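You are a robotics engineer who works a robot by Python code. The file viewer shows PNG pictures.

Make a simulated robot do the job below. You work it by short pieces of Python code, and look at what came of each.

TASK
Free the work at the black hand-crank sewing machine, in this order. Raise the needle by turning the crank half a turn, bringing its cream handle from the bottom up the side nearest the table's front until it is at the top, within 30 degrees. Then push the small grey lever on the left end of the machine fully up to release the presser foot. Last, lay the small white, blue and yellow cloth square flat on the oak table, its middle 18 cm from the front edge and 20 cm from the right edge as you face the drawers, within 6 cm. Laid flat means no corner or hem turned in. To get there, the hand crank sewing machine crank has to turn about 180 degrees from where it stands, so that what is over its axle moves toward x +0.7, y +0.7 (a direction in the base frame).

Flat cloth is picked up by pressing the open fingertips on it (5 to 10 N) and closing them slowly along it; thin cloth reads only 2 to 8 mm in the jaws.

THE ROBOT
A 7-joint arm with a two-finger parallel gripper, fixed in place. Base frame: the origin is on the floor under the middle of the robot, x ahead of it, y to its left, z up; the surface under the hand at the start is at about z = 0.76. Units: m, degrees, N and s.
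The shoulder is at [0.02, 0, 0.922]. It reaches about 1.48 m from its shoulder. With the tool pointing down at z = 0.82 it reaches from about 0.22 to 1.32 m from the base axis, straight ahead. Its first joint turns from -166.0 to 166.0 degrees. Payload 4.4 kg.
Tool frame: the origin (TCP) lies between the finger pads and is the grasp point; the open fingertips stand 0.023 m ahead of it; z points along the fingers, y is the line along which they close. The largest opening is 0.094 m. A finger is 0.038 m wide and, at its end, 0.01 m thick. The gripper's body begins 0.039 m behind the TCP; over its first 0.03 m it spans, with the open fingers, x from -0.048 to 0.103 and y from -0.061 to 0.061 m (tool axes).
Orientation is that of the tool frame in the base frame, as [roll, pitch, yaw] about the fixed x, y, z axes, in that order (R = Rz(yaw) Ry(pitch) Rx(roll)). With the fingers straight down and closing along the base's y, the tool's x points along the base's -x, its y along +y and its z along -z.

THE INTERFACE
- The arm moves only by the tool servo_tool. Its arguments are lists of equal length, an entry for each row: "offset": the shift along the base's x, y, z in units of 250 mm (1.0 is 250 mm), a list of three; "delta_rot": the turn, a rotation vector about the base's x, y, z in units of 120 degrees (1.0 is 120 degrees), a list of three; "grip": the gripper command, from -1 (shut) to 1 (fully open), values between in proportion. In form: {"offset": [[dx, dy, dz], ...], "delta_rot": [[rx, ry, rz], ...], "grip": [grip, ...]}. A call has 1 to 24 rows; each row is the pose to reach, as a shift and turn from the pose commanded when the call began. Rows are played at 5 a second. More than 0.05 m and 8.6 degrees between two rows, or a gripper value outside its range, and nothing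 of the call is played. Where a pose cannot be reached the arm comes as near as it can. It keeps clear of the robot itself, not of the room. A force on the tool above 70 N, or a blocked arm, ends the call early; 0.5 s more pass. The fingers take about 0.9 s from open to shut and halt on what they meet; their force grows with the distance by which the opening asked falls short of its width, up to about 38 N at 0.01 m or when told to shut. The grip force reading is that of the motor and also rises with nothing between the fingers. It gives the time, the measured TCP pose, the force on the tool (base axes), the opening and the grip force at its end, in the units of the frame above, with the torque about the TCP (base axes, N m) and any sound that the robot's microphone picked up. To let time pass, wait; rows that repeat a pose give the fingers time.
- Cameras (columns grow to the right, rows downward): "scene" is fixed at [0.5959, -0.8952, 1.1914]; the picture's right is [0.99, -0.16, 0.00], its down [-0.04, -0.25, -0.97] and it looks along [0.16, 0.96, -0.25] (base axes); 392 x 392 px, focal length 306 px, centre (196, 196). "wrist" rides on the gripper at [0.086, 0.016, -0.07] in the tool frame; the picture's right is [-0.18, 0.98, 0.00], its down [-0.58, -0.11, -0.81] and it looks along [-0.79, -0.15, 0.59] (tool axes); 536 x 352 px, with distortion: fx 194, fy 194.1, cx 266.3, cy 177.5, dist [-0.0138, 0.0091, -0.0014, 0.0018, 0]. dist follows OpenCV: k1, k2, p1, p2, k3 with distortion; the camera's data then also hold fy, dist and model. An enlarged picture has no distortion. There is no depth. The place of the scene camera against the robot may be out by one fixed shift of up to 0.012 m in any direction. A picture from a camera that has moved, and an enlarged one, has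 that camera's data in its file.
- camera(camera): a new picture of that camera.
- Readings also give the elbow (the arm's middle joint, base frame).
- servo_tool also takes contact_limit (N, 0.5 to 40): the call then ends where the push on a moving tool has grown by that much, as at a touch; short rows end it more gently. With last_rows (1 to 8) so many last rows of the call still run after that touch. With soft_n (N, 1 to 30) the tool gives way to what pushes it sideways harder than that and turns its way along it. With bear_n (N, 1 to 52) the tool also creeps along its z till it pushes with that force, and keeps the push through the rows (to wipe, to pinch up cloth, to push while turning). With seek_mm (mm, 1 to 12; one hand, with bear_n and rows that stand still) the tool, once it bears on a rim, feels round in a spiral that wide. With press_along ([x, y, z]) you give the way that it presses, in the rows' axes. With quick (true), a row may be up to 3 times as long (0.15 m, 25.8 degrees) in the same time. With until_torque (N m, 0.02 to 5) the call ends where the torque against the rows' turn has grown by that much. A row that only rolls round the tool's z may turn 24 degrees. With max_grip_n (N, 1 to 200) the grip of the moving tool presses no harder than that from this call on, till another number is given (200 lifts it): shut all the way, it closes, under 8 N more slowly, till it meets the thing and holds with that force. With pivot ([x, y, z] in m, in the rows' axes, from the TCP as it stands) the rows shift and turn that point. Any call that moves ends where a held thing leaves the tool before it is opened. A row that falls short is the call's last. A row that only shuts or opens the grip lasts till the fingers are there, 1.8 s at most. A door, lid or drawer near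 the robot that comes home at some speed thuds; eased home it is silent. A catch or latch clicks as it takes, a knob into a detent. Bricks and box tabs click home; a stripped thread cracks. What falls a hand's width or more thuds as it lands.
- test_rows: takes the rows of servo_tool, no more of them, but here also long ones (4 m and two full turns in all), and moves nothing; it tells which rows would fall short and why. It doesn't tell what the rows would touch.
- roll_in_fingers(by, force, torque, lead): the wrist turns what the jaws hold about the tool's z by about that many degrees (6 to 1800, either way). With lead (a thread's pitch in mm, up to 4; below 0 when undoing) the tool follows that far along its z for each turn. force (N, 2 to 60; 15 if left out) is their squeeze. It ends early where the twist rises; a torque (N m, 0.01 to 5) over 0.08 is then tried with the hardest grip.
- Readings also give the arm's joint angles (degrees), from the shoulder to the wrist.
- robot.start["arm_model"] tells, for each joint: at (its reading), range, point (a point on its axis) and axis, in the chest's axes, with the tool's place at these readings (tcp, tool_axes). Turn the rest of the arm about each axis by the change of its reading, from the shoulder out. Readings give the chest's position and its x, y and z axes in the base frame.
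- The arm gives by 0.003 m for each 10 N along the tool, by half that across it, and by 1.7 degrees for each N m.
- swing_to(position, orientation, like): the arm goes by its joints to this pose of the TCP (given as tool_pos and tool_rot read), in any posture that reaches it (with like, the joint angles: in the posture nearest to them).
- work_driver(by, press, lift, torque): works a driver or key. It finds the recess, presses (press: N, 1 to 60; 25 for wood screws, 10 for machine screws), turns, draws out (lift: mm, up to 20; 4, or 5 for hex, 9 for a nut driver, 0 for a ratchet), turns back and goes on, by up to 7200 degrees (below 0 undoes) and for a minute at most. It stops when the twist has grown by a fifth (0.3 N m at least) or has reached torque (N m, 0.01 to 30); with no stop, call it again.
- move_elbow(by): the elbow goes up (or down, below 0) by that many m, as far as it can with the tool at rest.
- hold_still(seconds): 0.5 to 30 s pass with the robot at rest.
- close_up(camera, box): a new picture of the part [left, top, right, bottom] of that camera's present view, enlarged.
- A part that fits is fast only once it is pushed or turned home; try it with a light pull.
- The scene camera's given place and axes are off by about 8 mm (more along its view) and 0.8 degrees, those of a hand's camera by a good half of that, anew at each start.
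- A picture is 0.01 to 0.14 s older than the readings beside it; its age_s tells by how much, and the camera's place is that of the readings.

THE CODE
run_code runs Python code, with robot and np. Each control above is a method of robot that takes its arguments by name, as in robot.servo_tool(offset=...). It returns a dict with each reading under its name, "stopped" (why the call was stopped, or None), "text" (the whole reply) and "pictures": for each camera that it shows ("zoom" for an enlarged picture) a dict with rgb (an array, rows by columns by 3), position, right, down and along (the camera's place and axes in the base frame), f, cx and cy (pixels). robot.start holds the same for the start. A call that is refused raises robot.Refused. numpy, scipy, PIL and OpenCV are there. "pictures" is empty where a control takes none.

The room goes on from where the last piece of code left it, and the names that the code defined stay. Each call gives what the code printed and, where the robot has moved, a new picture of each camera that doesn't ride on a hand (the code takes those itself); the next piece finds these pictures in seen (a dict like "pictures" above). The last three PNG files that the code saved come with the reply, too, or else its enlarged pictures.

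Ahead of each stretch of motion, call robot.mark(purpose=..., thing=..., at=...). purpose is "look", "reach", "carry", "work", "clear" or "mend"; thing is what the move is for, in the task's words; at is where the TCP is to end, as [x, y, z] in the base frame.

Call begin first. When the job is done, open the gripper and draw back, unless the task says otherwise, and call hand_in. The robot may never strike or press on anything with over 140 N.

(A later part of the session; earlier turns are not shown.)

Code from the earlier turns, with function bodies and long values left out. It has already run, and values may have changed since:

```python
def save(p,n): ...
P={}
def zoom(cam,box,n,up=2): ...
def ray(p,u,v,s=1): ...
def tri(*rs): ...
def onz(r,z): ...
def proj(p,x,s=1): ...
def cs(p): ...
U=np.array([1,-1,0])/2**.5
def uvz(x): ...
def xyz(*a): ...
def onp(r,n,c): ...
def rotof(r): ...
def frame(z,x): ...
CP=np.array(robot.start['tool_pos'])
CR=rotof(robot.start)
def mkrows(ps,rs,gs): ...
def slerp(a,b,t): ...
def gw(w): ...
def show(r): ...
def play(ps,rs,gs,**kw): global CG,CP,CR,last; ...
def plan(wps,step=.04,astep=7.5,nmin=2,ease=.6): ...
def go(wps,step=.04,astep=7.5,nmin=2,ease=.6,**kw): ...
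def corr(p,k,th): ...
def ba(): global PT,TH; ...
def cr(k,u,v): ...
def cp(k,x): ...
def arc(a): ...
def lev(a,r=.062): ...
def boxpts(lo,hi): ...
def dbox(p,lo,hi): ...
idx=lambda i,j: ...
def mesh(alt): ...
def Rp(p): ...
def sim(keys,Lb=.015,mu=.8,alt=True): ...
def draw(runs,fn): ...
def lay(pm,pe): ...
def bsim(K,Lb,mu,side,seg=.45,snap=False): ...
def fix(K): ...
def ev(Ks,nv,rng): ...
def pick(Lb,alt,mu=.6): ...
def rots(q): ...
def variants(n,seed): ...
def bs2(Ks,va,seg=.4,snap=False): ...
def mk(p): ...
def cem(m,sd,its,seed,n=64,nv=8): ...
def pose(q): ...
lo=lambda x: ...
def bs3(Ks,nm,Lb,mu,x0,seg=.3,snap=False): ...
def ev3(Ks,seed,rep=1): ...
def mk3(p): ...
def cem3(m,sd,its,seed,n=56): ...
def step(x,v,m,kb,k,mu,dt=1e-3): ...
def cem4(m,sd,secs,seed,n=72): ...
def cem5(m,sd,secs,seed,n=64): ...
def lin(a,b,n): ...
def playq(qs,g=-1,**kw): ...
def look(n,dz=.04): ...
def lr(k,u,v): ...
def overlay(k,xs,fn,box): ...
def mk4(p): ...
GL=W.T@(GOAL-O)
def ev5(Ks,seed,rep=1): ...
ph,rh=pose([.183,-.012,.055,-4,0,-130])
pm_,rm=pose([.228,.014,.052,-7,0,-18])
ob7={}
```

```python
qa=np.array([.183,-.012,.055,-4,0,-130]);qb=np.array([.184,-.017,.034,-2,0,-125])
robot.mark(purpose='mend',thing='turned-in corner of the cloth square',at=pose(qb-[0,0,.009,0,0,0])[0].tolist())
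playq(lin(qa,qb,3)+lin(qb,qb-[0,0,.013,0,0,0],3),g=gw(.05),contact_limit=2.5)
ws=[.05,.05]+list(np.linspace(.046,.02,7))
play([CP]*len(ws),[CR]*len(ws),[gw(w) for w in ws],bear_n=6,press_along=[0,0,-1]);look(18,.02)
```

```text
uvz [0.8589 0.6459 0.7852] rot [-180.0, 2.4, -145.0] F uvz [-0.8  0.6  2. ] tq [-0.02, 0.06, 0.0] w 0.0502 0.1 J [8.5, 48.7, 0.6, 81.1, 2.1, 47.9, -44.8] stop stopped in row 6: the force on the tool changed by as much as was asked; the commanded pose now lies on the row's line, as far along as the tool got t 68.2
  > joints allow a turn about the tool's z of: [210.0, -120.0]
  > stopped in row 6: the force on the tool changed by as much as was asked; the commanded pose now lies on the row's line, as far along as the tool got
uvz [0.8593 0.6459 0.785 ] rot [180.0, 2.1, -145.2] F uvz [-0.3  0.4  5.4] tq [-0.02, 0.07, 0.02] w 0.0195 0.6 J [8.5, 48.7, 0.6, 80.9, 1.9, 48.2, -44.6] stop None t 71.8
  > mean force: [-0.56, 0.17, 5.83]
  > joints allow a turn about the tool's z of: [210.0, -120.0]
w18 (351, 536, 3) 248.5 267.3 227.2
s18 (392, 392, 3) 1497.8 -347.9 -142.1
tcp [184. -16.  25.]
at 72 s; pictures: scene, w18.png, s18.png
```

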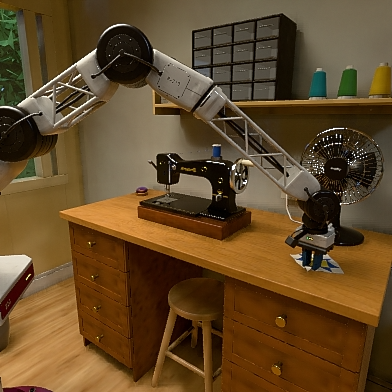

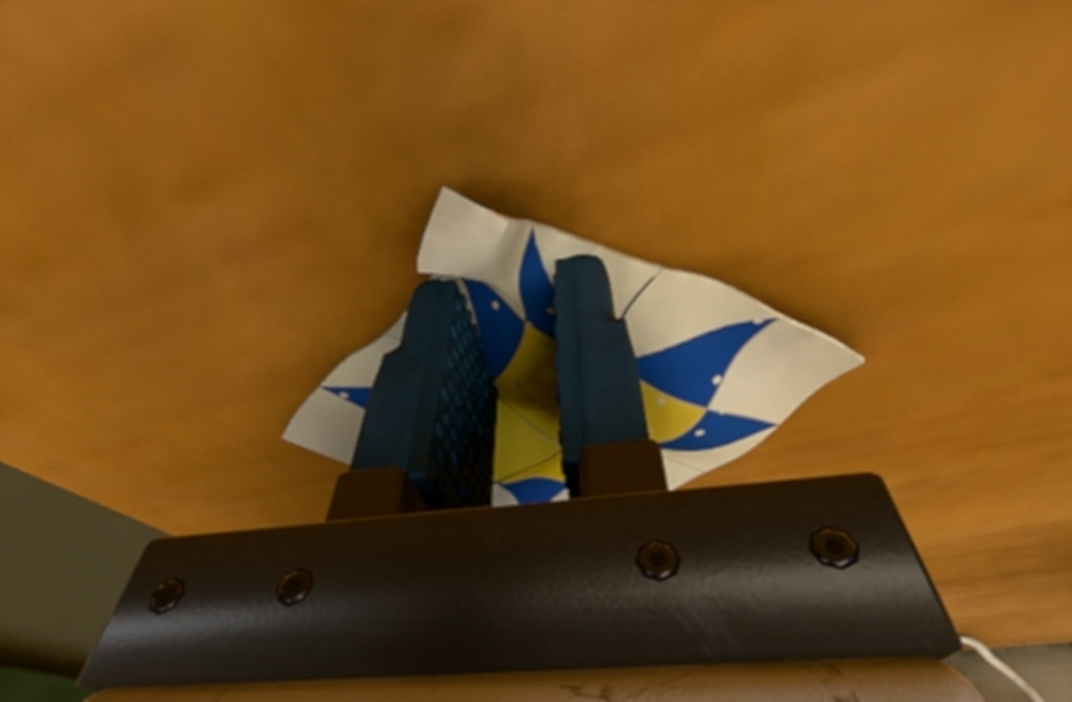

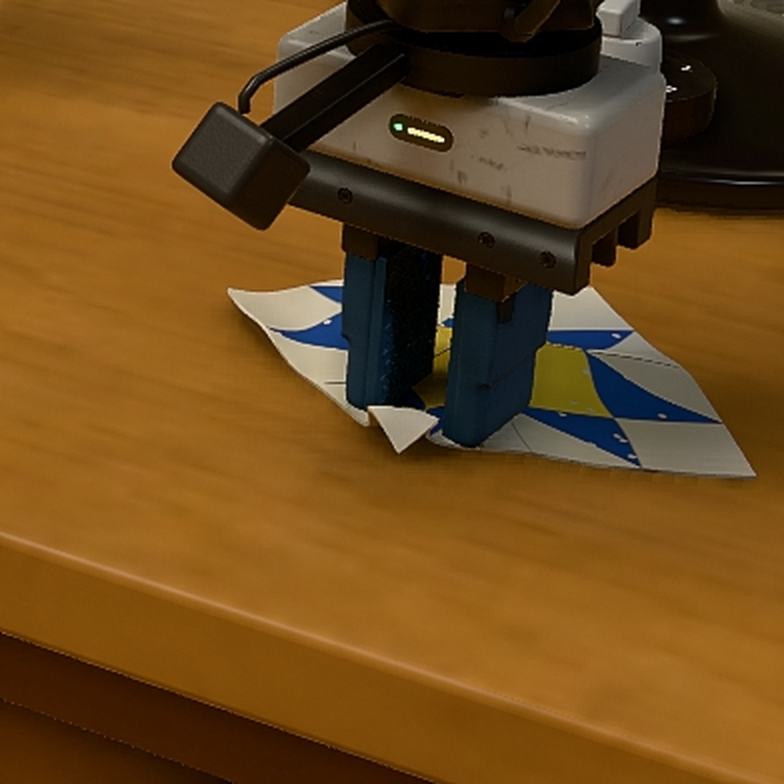

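```python
ws=list(np.linspace(.024,.051,7))
play([CP]*len(ws),[CR]*len(ws),[gw(w) for w in ws],bear_n=3.5,press_along=[0,0,-1])
robot.mark(purpose='clear',thing='cloth square',at=(CP+xyz(0,0,.09)).tolist())
go([(CP+[0,0,.09],CR,gw(.051))],step=.018,ease=.9);look(19,.09)
```

```text
uvz [0.8603 0.6446 0.7855] rot [179.9, 1.9, -145.2] F uvz [-0.7 -0.1  2.6] tq [-0.05, 0.01, -0.02] w 0.0514 0.1 J [8.5, 48.8, 0.7, 80.8, 1.9, 48.4, -44.6] stop None t 74.4
  > mean force: [-0.06, 0.12, 3.31]
  > joints allow a turn about the tool's z of: [210.0, -120.0]
uvz [0.8576 0.6447 0.873 ] rot [179.9, 1.9, -145.2] F uvz [-0.1 -0.4 -0.1] tq [-0.01, 0.02, 0.0] w 0.0513 0.0 J [8.5, 45.0, -0.4, 80.4, 1.9, 53.6, -44.4] stop None t 76.2
  > joints allow a turn about the tool's z of: [210.0, -120.0]
w19 (351, 536, 3) 248.5 267.3 227.2
s19 (392, 392, 3) 1497.8 -352.8 -112.7
tcp [182. -17. 113.]
at 76 s; pictures: scene, w19.png, s19.png
```

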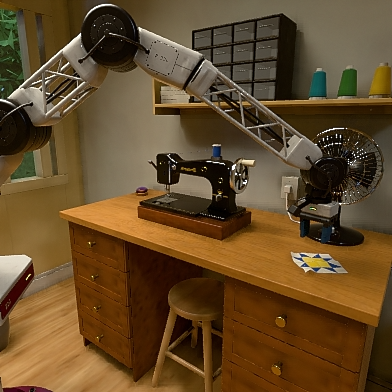

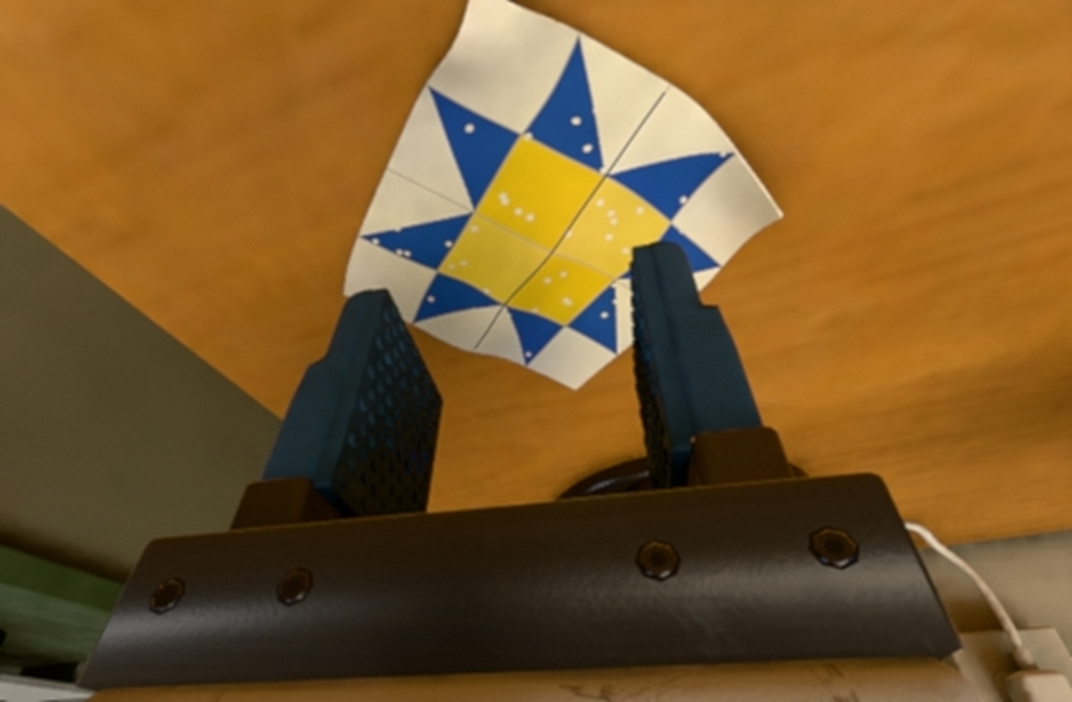

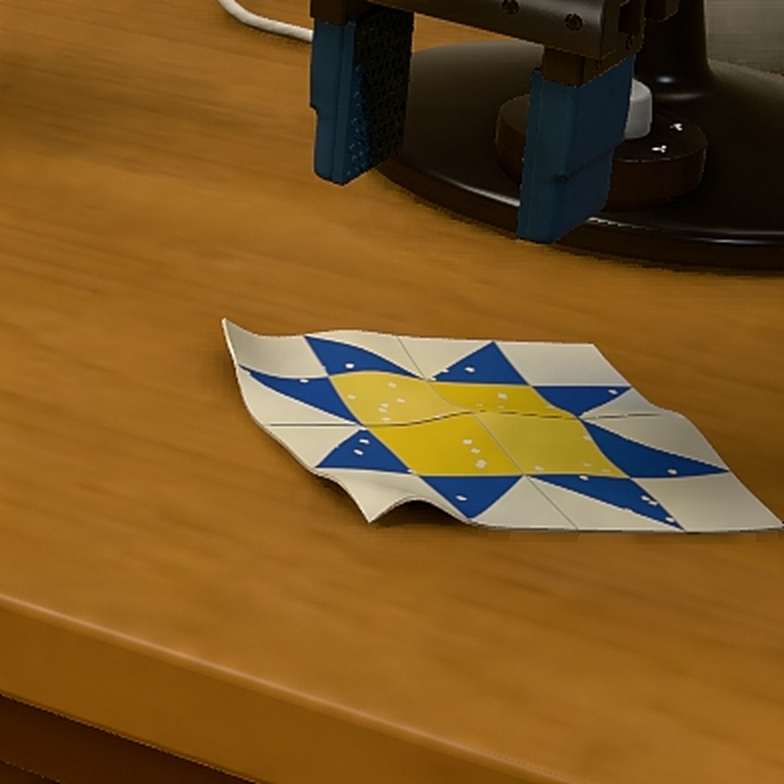

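```python
for q,a,b in [((6,0),(471,521),(428,85)),((8,2),(316,467),(579,33)),((6,2),(415,474),(520,135)),((4,2),(526,475),(473,212)),((6,4),(364,426),(606,175)),((4,4),(474,412),(553,252)),((8,6),(238,366),(735,153)),((8,8),(223,319),(783,216)),((4,0),(578,528),(388,169)),((2,0),(685,531),(360,237)),((0,8),(594,344),(576,390)),((0,6),(633,387),(527,366)),((8,4),(262,425),(667,87)),((6,6),(330,375),(672,223)),((0,4),(676,411),(473,353)),((6,8),(304,336),(722,266)),((0,2),(730,470),(413,324)),((7,0),(412,498),(455,42))]:
    x,e=tri(cr('s19',*a),cr('w19',*b));print(q,lo(x),uvz(x),e)
zoom('scene',[286,240,352,285],'s19z');zoom('scene',[130,140,260,270],'s19m');zoom('wrist',[160,0,400,160],'w19z');
```

```text
(6, 0) [190. -53.   4.] [0.8795 0.615  0.7639] [0.0005, 0.0005]
(8, 2) [149. -30.   5.] [0.8331 0.619  0.7649] [0.0004, 0.0004]
(6, 2) [180. -23.   3.] [0.858  0.6379 0.7627] [0.0014, 0.0014]
(4, 2) [212. -18.   3.] [0.8847 0.656  0.7631] [0.0008, 0.0008]
(6, 4) [169.   8.   2.] [0.8352 0.6613 0.7619] [0.0008, 0.0008]
(4, 4) [201.  14.   7.] [0.8621 0.6802 0.7671] [0.0002, 0.0002]
(8, 6) [133.  30.   8.] [0.7932 0.6666 0.7679] [0.0009, 0.0009]
(8, 8) [131.  62.  10.] [0.7782 0.6947 0.7696] [0.0007, 0.0007]
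(4, 0) [220. -49.   3.] [0.9053 0.6318 0.7629] [0.0007, 0.0007]
(2, 0) [251. -43.   2.] [0.9306 0.6497 0.7624] [0.0008, 0.0008]
(0, 8) [252.  85.   2.] [0.8781 0.7663 0.7622] [0.0007, 0.0007]
(0, 6) [257.  53.   3.] [0.8961 0.7394 0.7625] [0.0006, 0.0006]
(8, 4) [138.   1.   3.] [0.8105 0.6417 0.7625] [0.0015, 0.0015]
(6, 6) [163.  39.   4.] [0.8162 0.6868 0.7637] [0.0005, 0.0005]
(0, 4) [263.  23.  10.] [0.9137 0.7149 0.7695] [0.001, 0.001]
(6, 8) [159.  71.   2.] [0.7991 0.7147 0.762 ] [0.0007, 0.0007]
(0, 2) [272.  -5.   5.] [0.9338 0.6931 0.7647] [0.0007, 0.0007]
(7, 0) [173. -54.  10.] [0.865  0.6069 0.7702] [0.001, 0.001]
s19z (392, 392, 3) 1815.5 -534.5 -199.0
s19m (392, 392, 3) 921.7 199.0 168.9
w19z (351, 536, 3) 425.3 238.6 389.1
at 76 s; pictures: s19z.png, s19m.png, w19z.png
```

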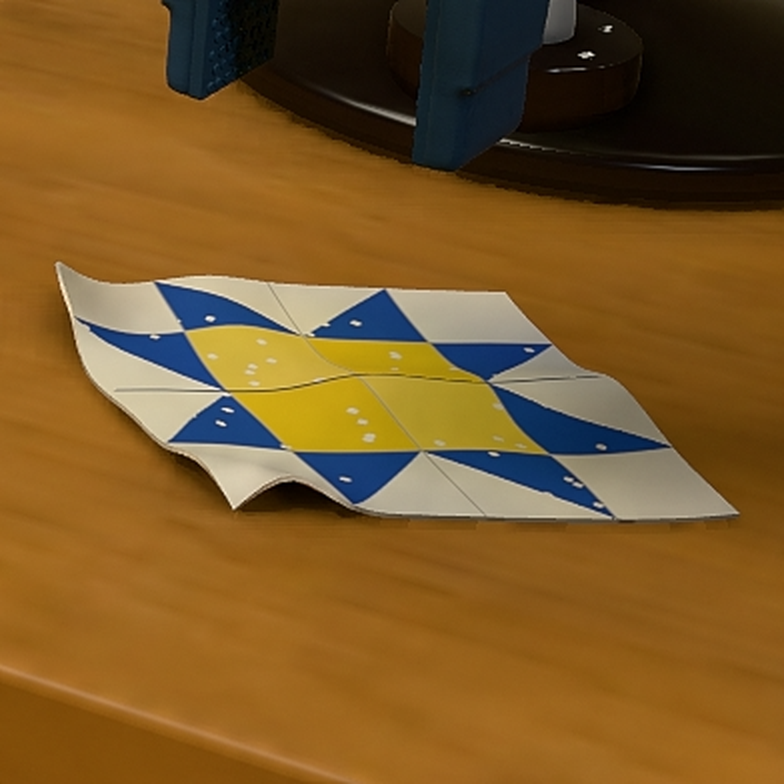

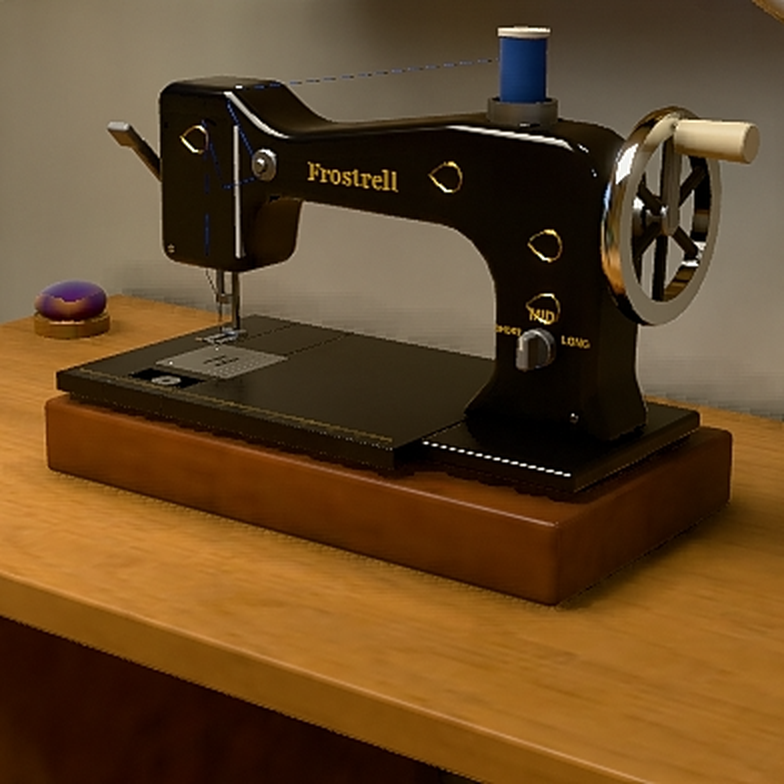

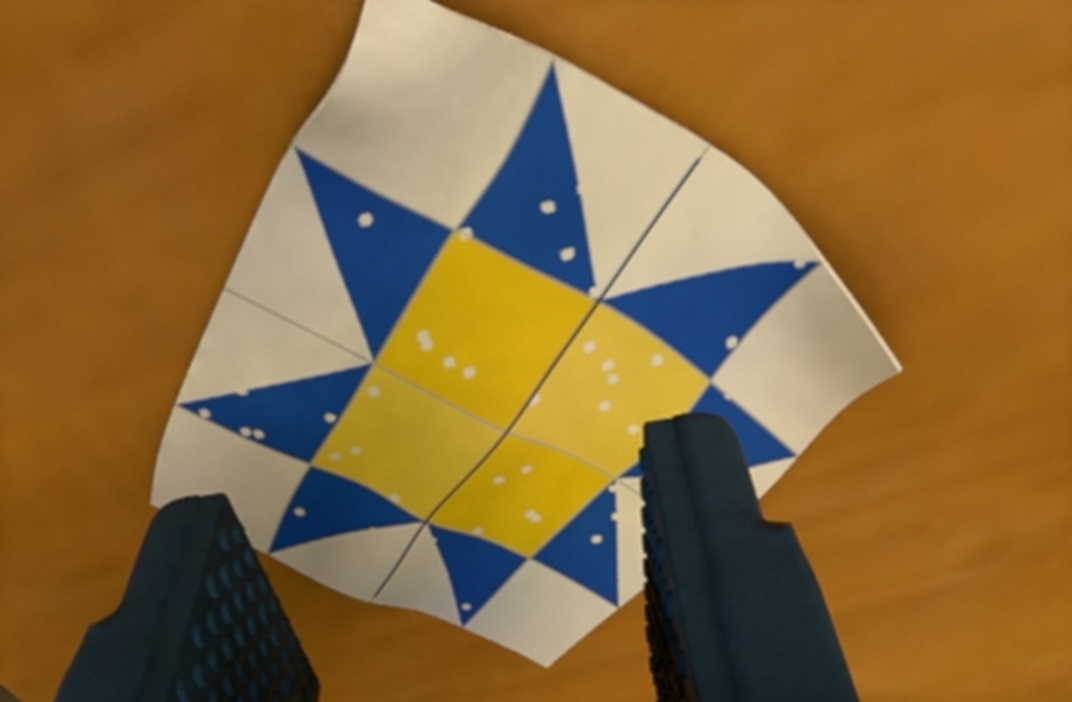

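```python
robot.hold_still(seconds=3);zoom('scene',[286,240,352,285],'s20z')
print(np.abs(P['s20z']['rgb'].astype(float)-P['s19z']['rgb']).max(2).__gt__(40).sum())
t=uvz(onp(cr('s19m',118,126),U,.137));print('lever tip',t,np.degrees(np.arctan2(t[2]-.95,.769-t[1])))
```

```text
s20z (392, 392, 3) 1815.5 -534.5 -199.0
3
lever tip [0.137  0.7137 1.0062] 45.44979402226931
at 79 s; pictures: scene, s20z.png
```

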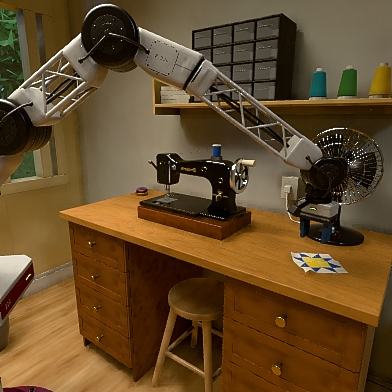

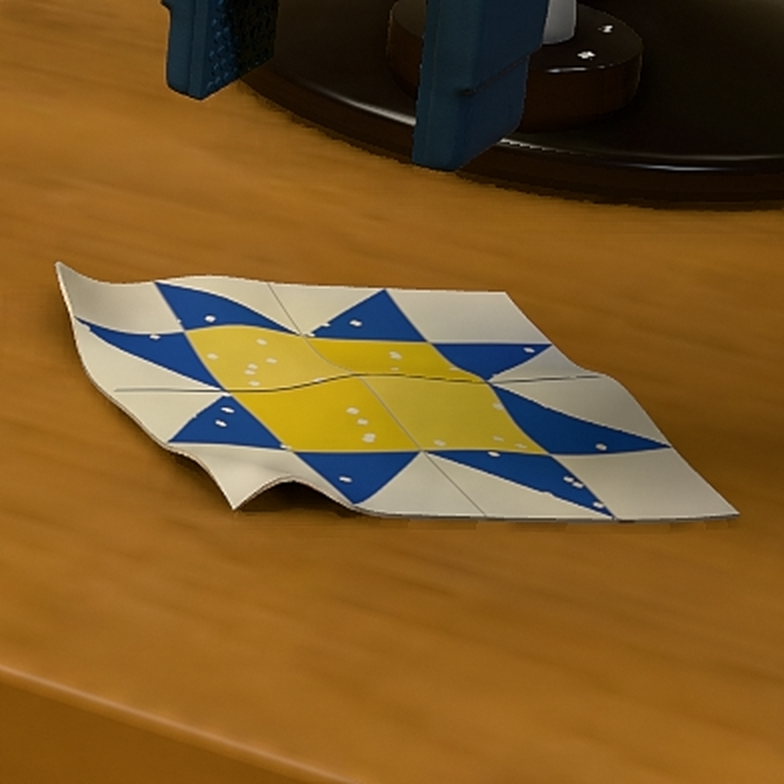

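```python
robot.mark(purpose='clear',thing='cloth square',at=xyz(.74,.50,1.03).tolist())
go([(xyz(.74,.50,1.03),CR,1)],step=.04,ease=.9)
zoom('scene',[130,150,195,215],'s21');zoom('scene',[286,240,352,285],'s21z');zoom('wrist',[0,0,536,352],'w21all');
```

```text
uvz [0.7369 0.5003 1.0288] rot [179.9, 2.1, -145.2] F uvz [-0.5  0.6 -0.4] tq [-0.04, 0.0, -0.01] w 0.092 0.0 J [11.4, 23.9, 1.5, 99.0, 2.0, 54.3, -47.4] stop None t 81.1
  > joints allow a turn about the tool's z of: [220.0, -120.0]
s21 (392, 392, 3) 1843.5 398.0 277.4
s21z (392, 392, 3) 1815.5 -534.5 -199.0
w21all (351, 536, 3) 192.6 268.1 176.2
at 81 s; pictures: scene, s21.png, s21z.png, w21all.png
```

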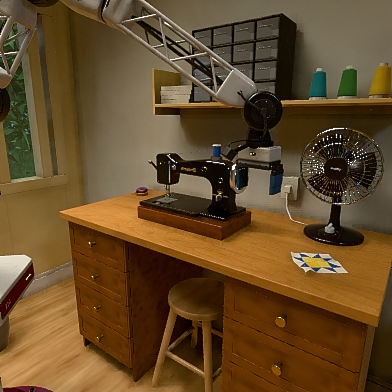

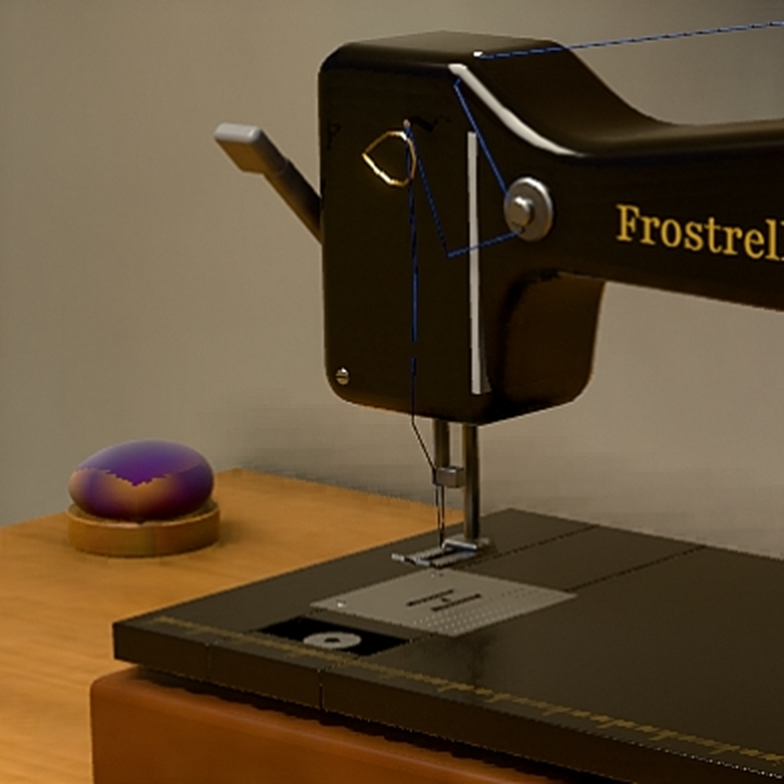

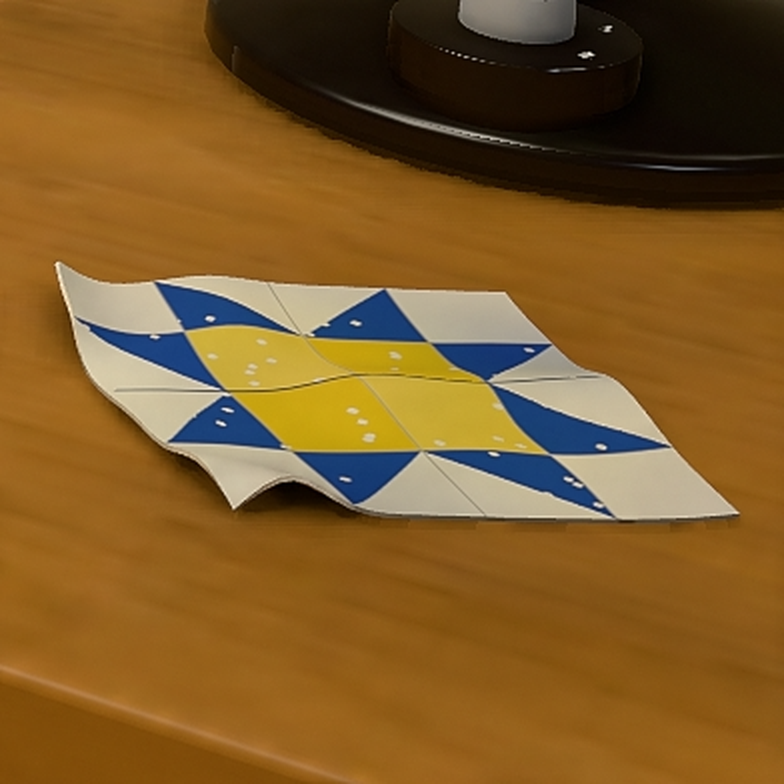

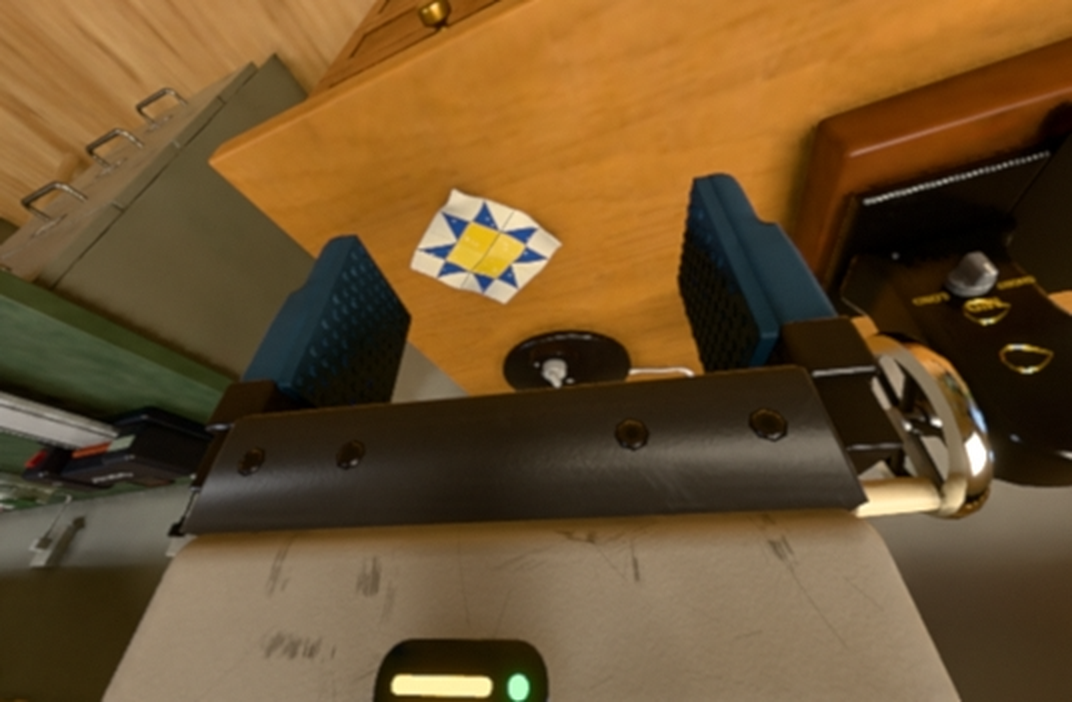

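Request:
hand_in()

```text
Handed in.
```

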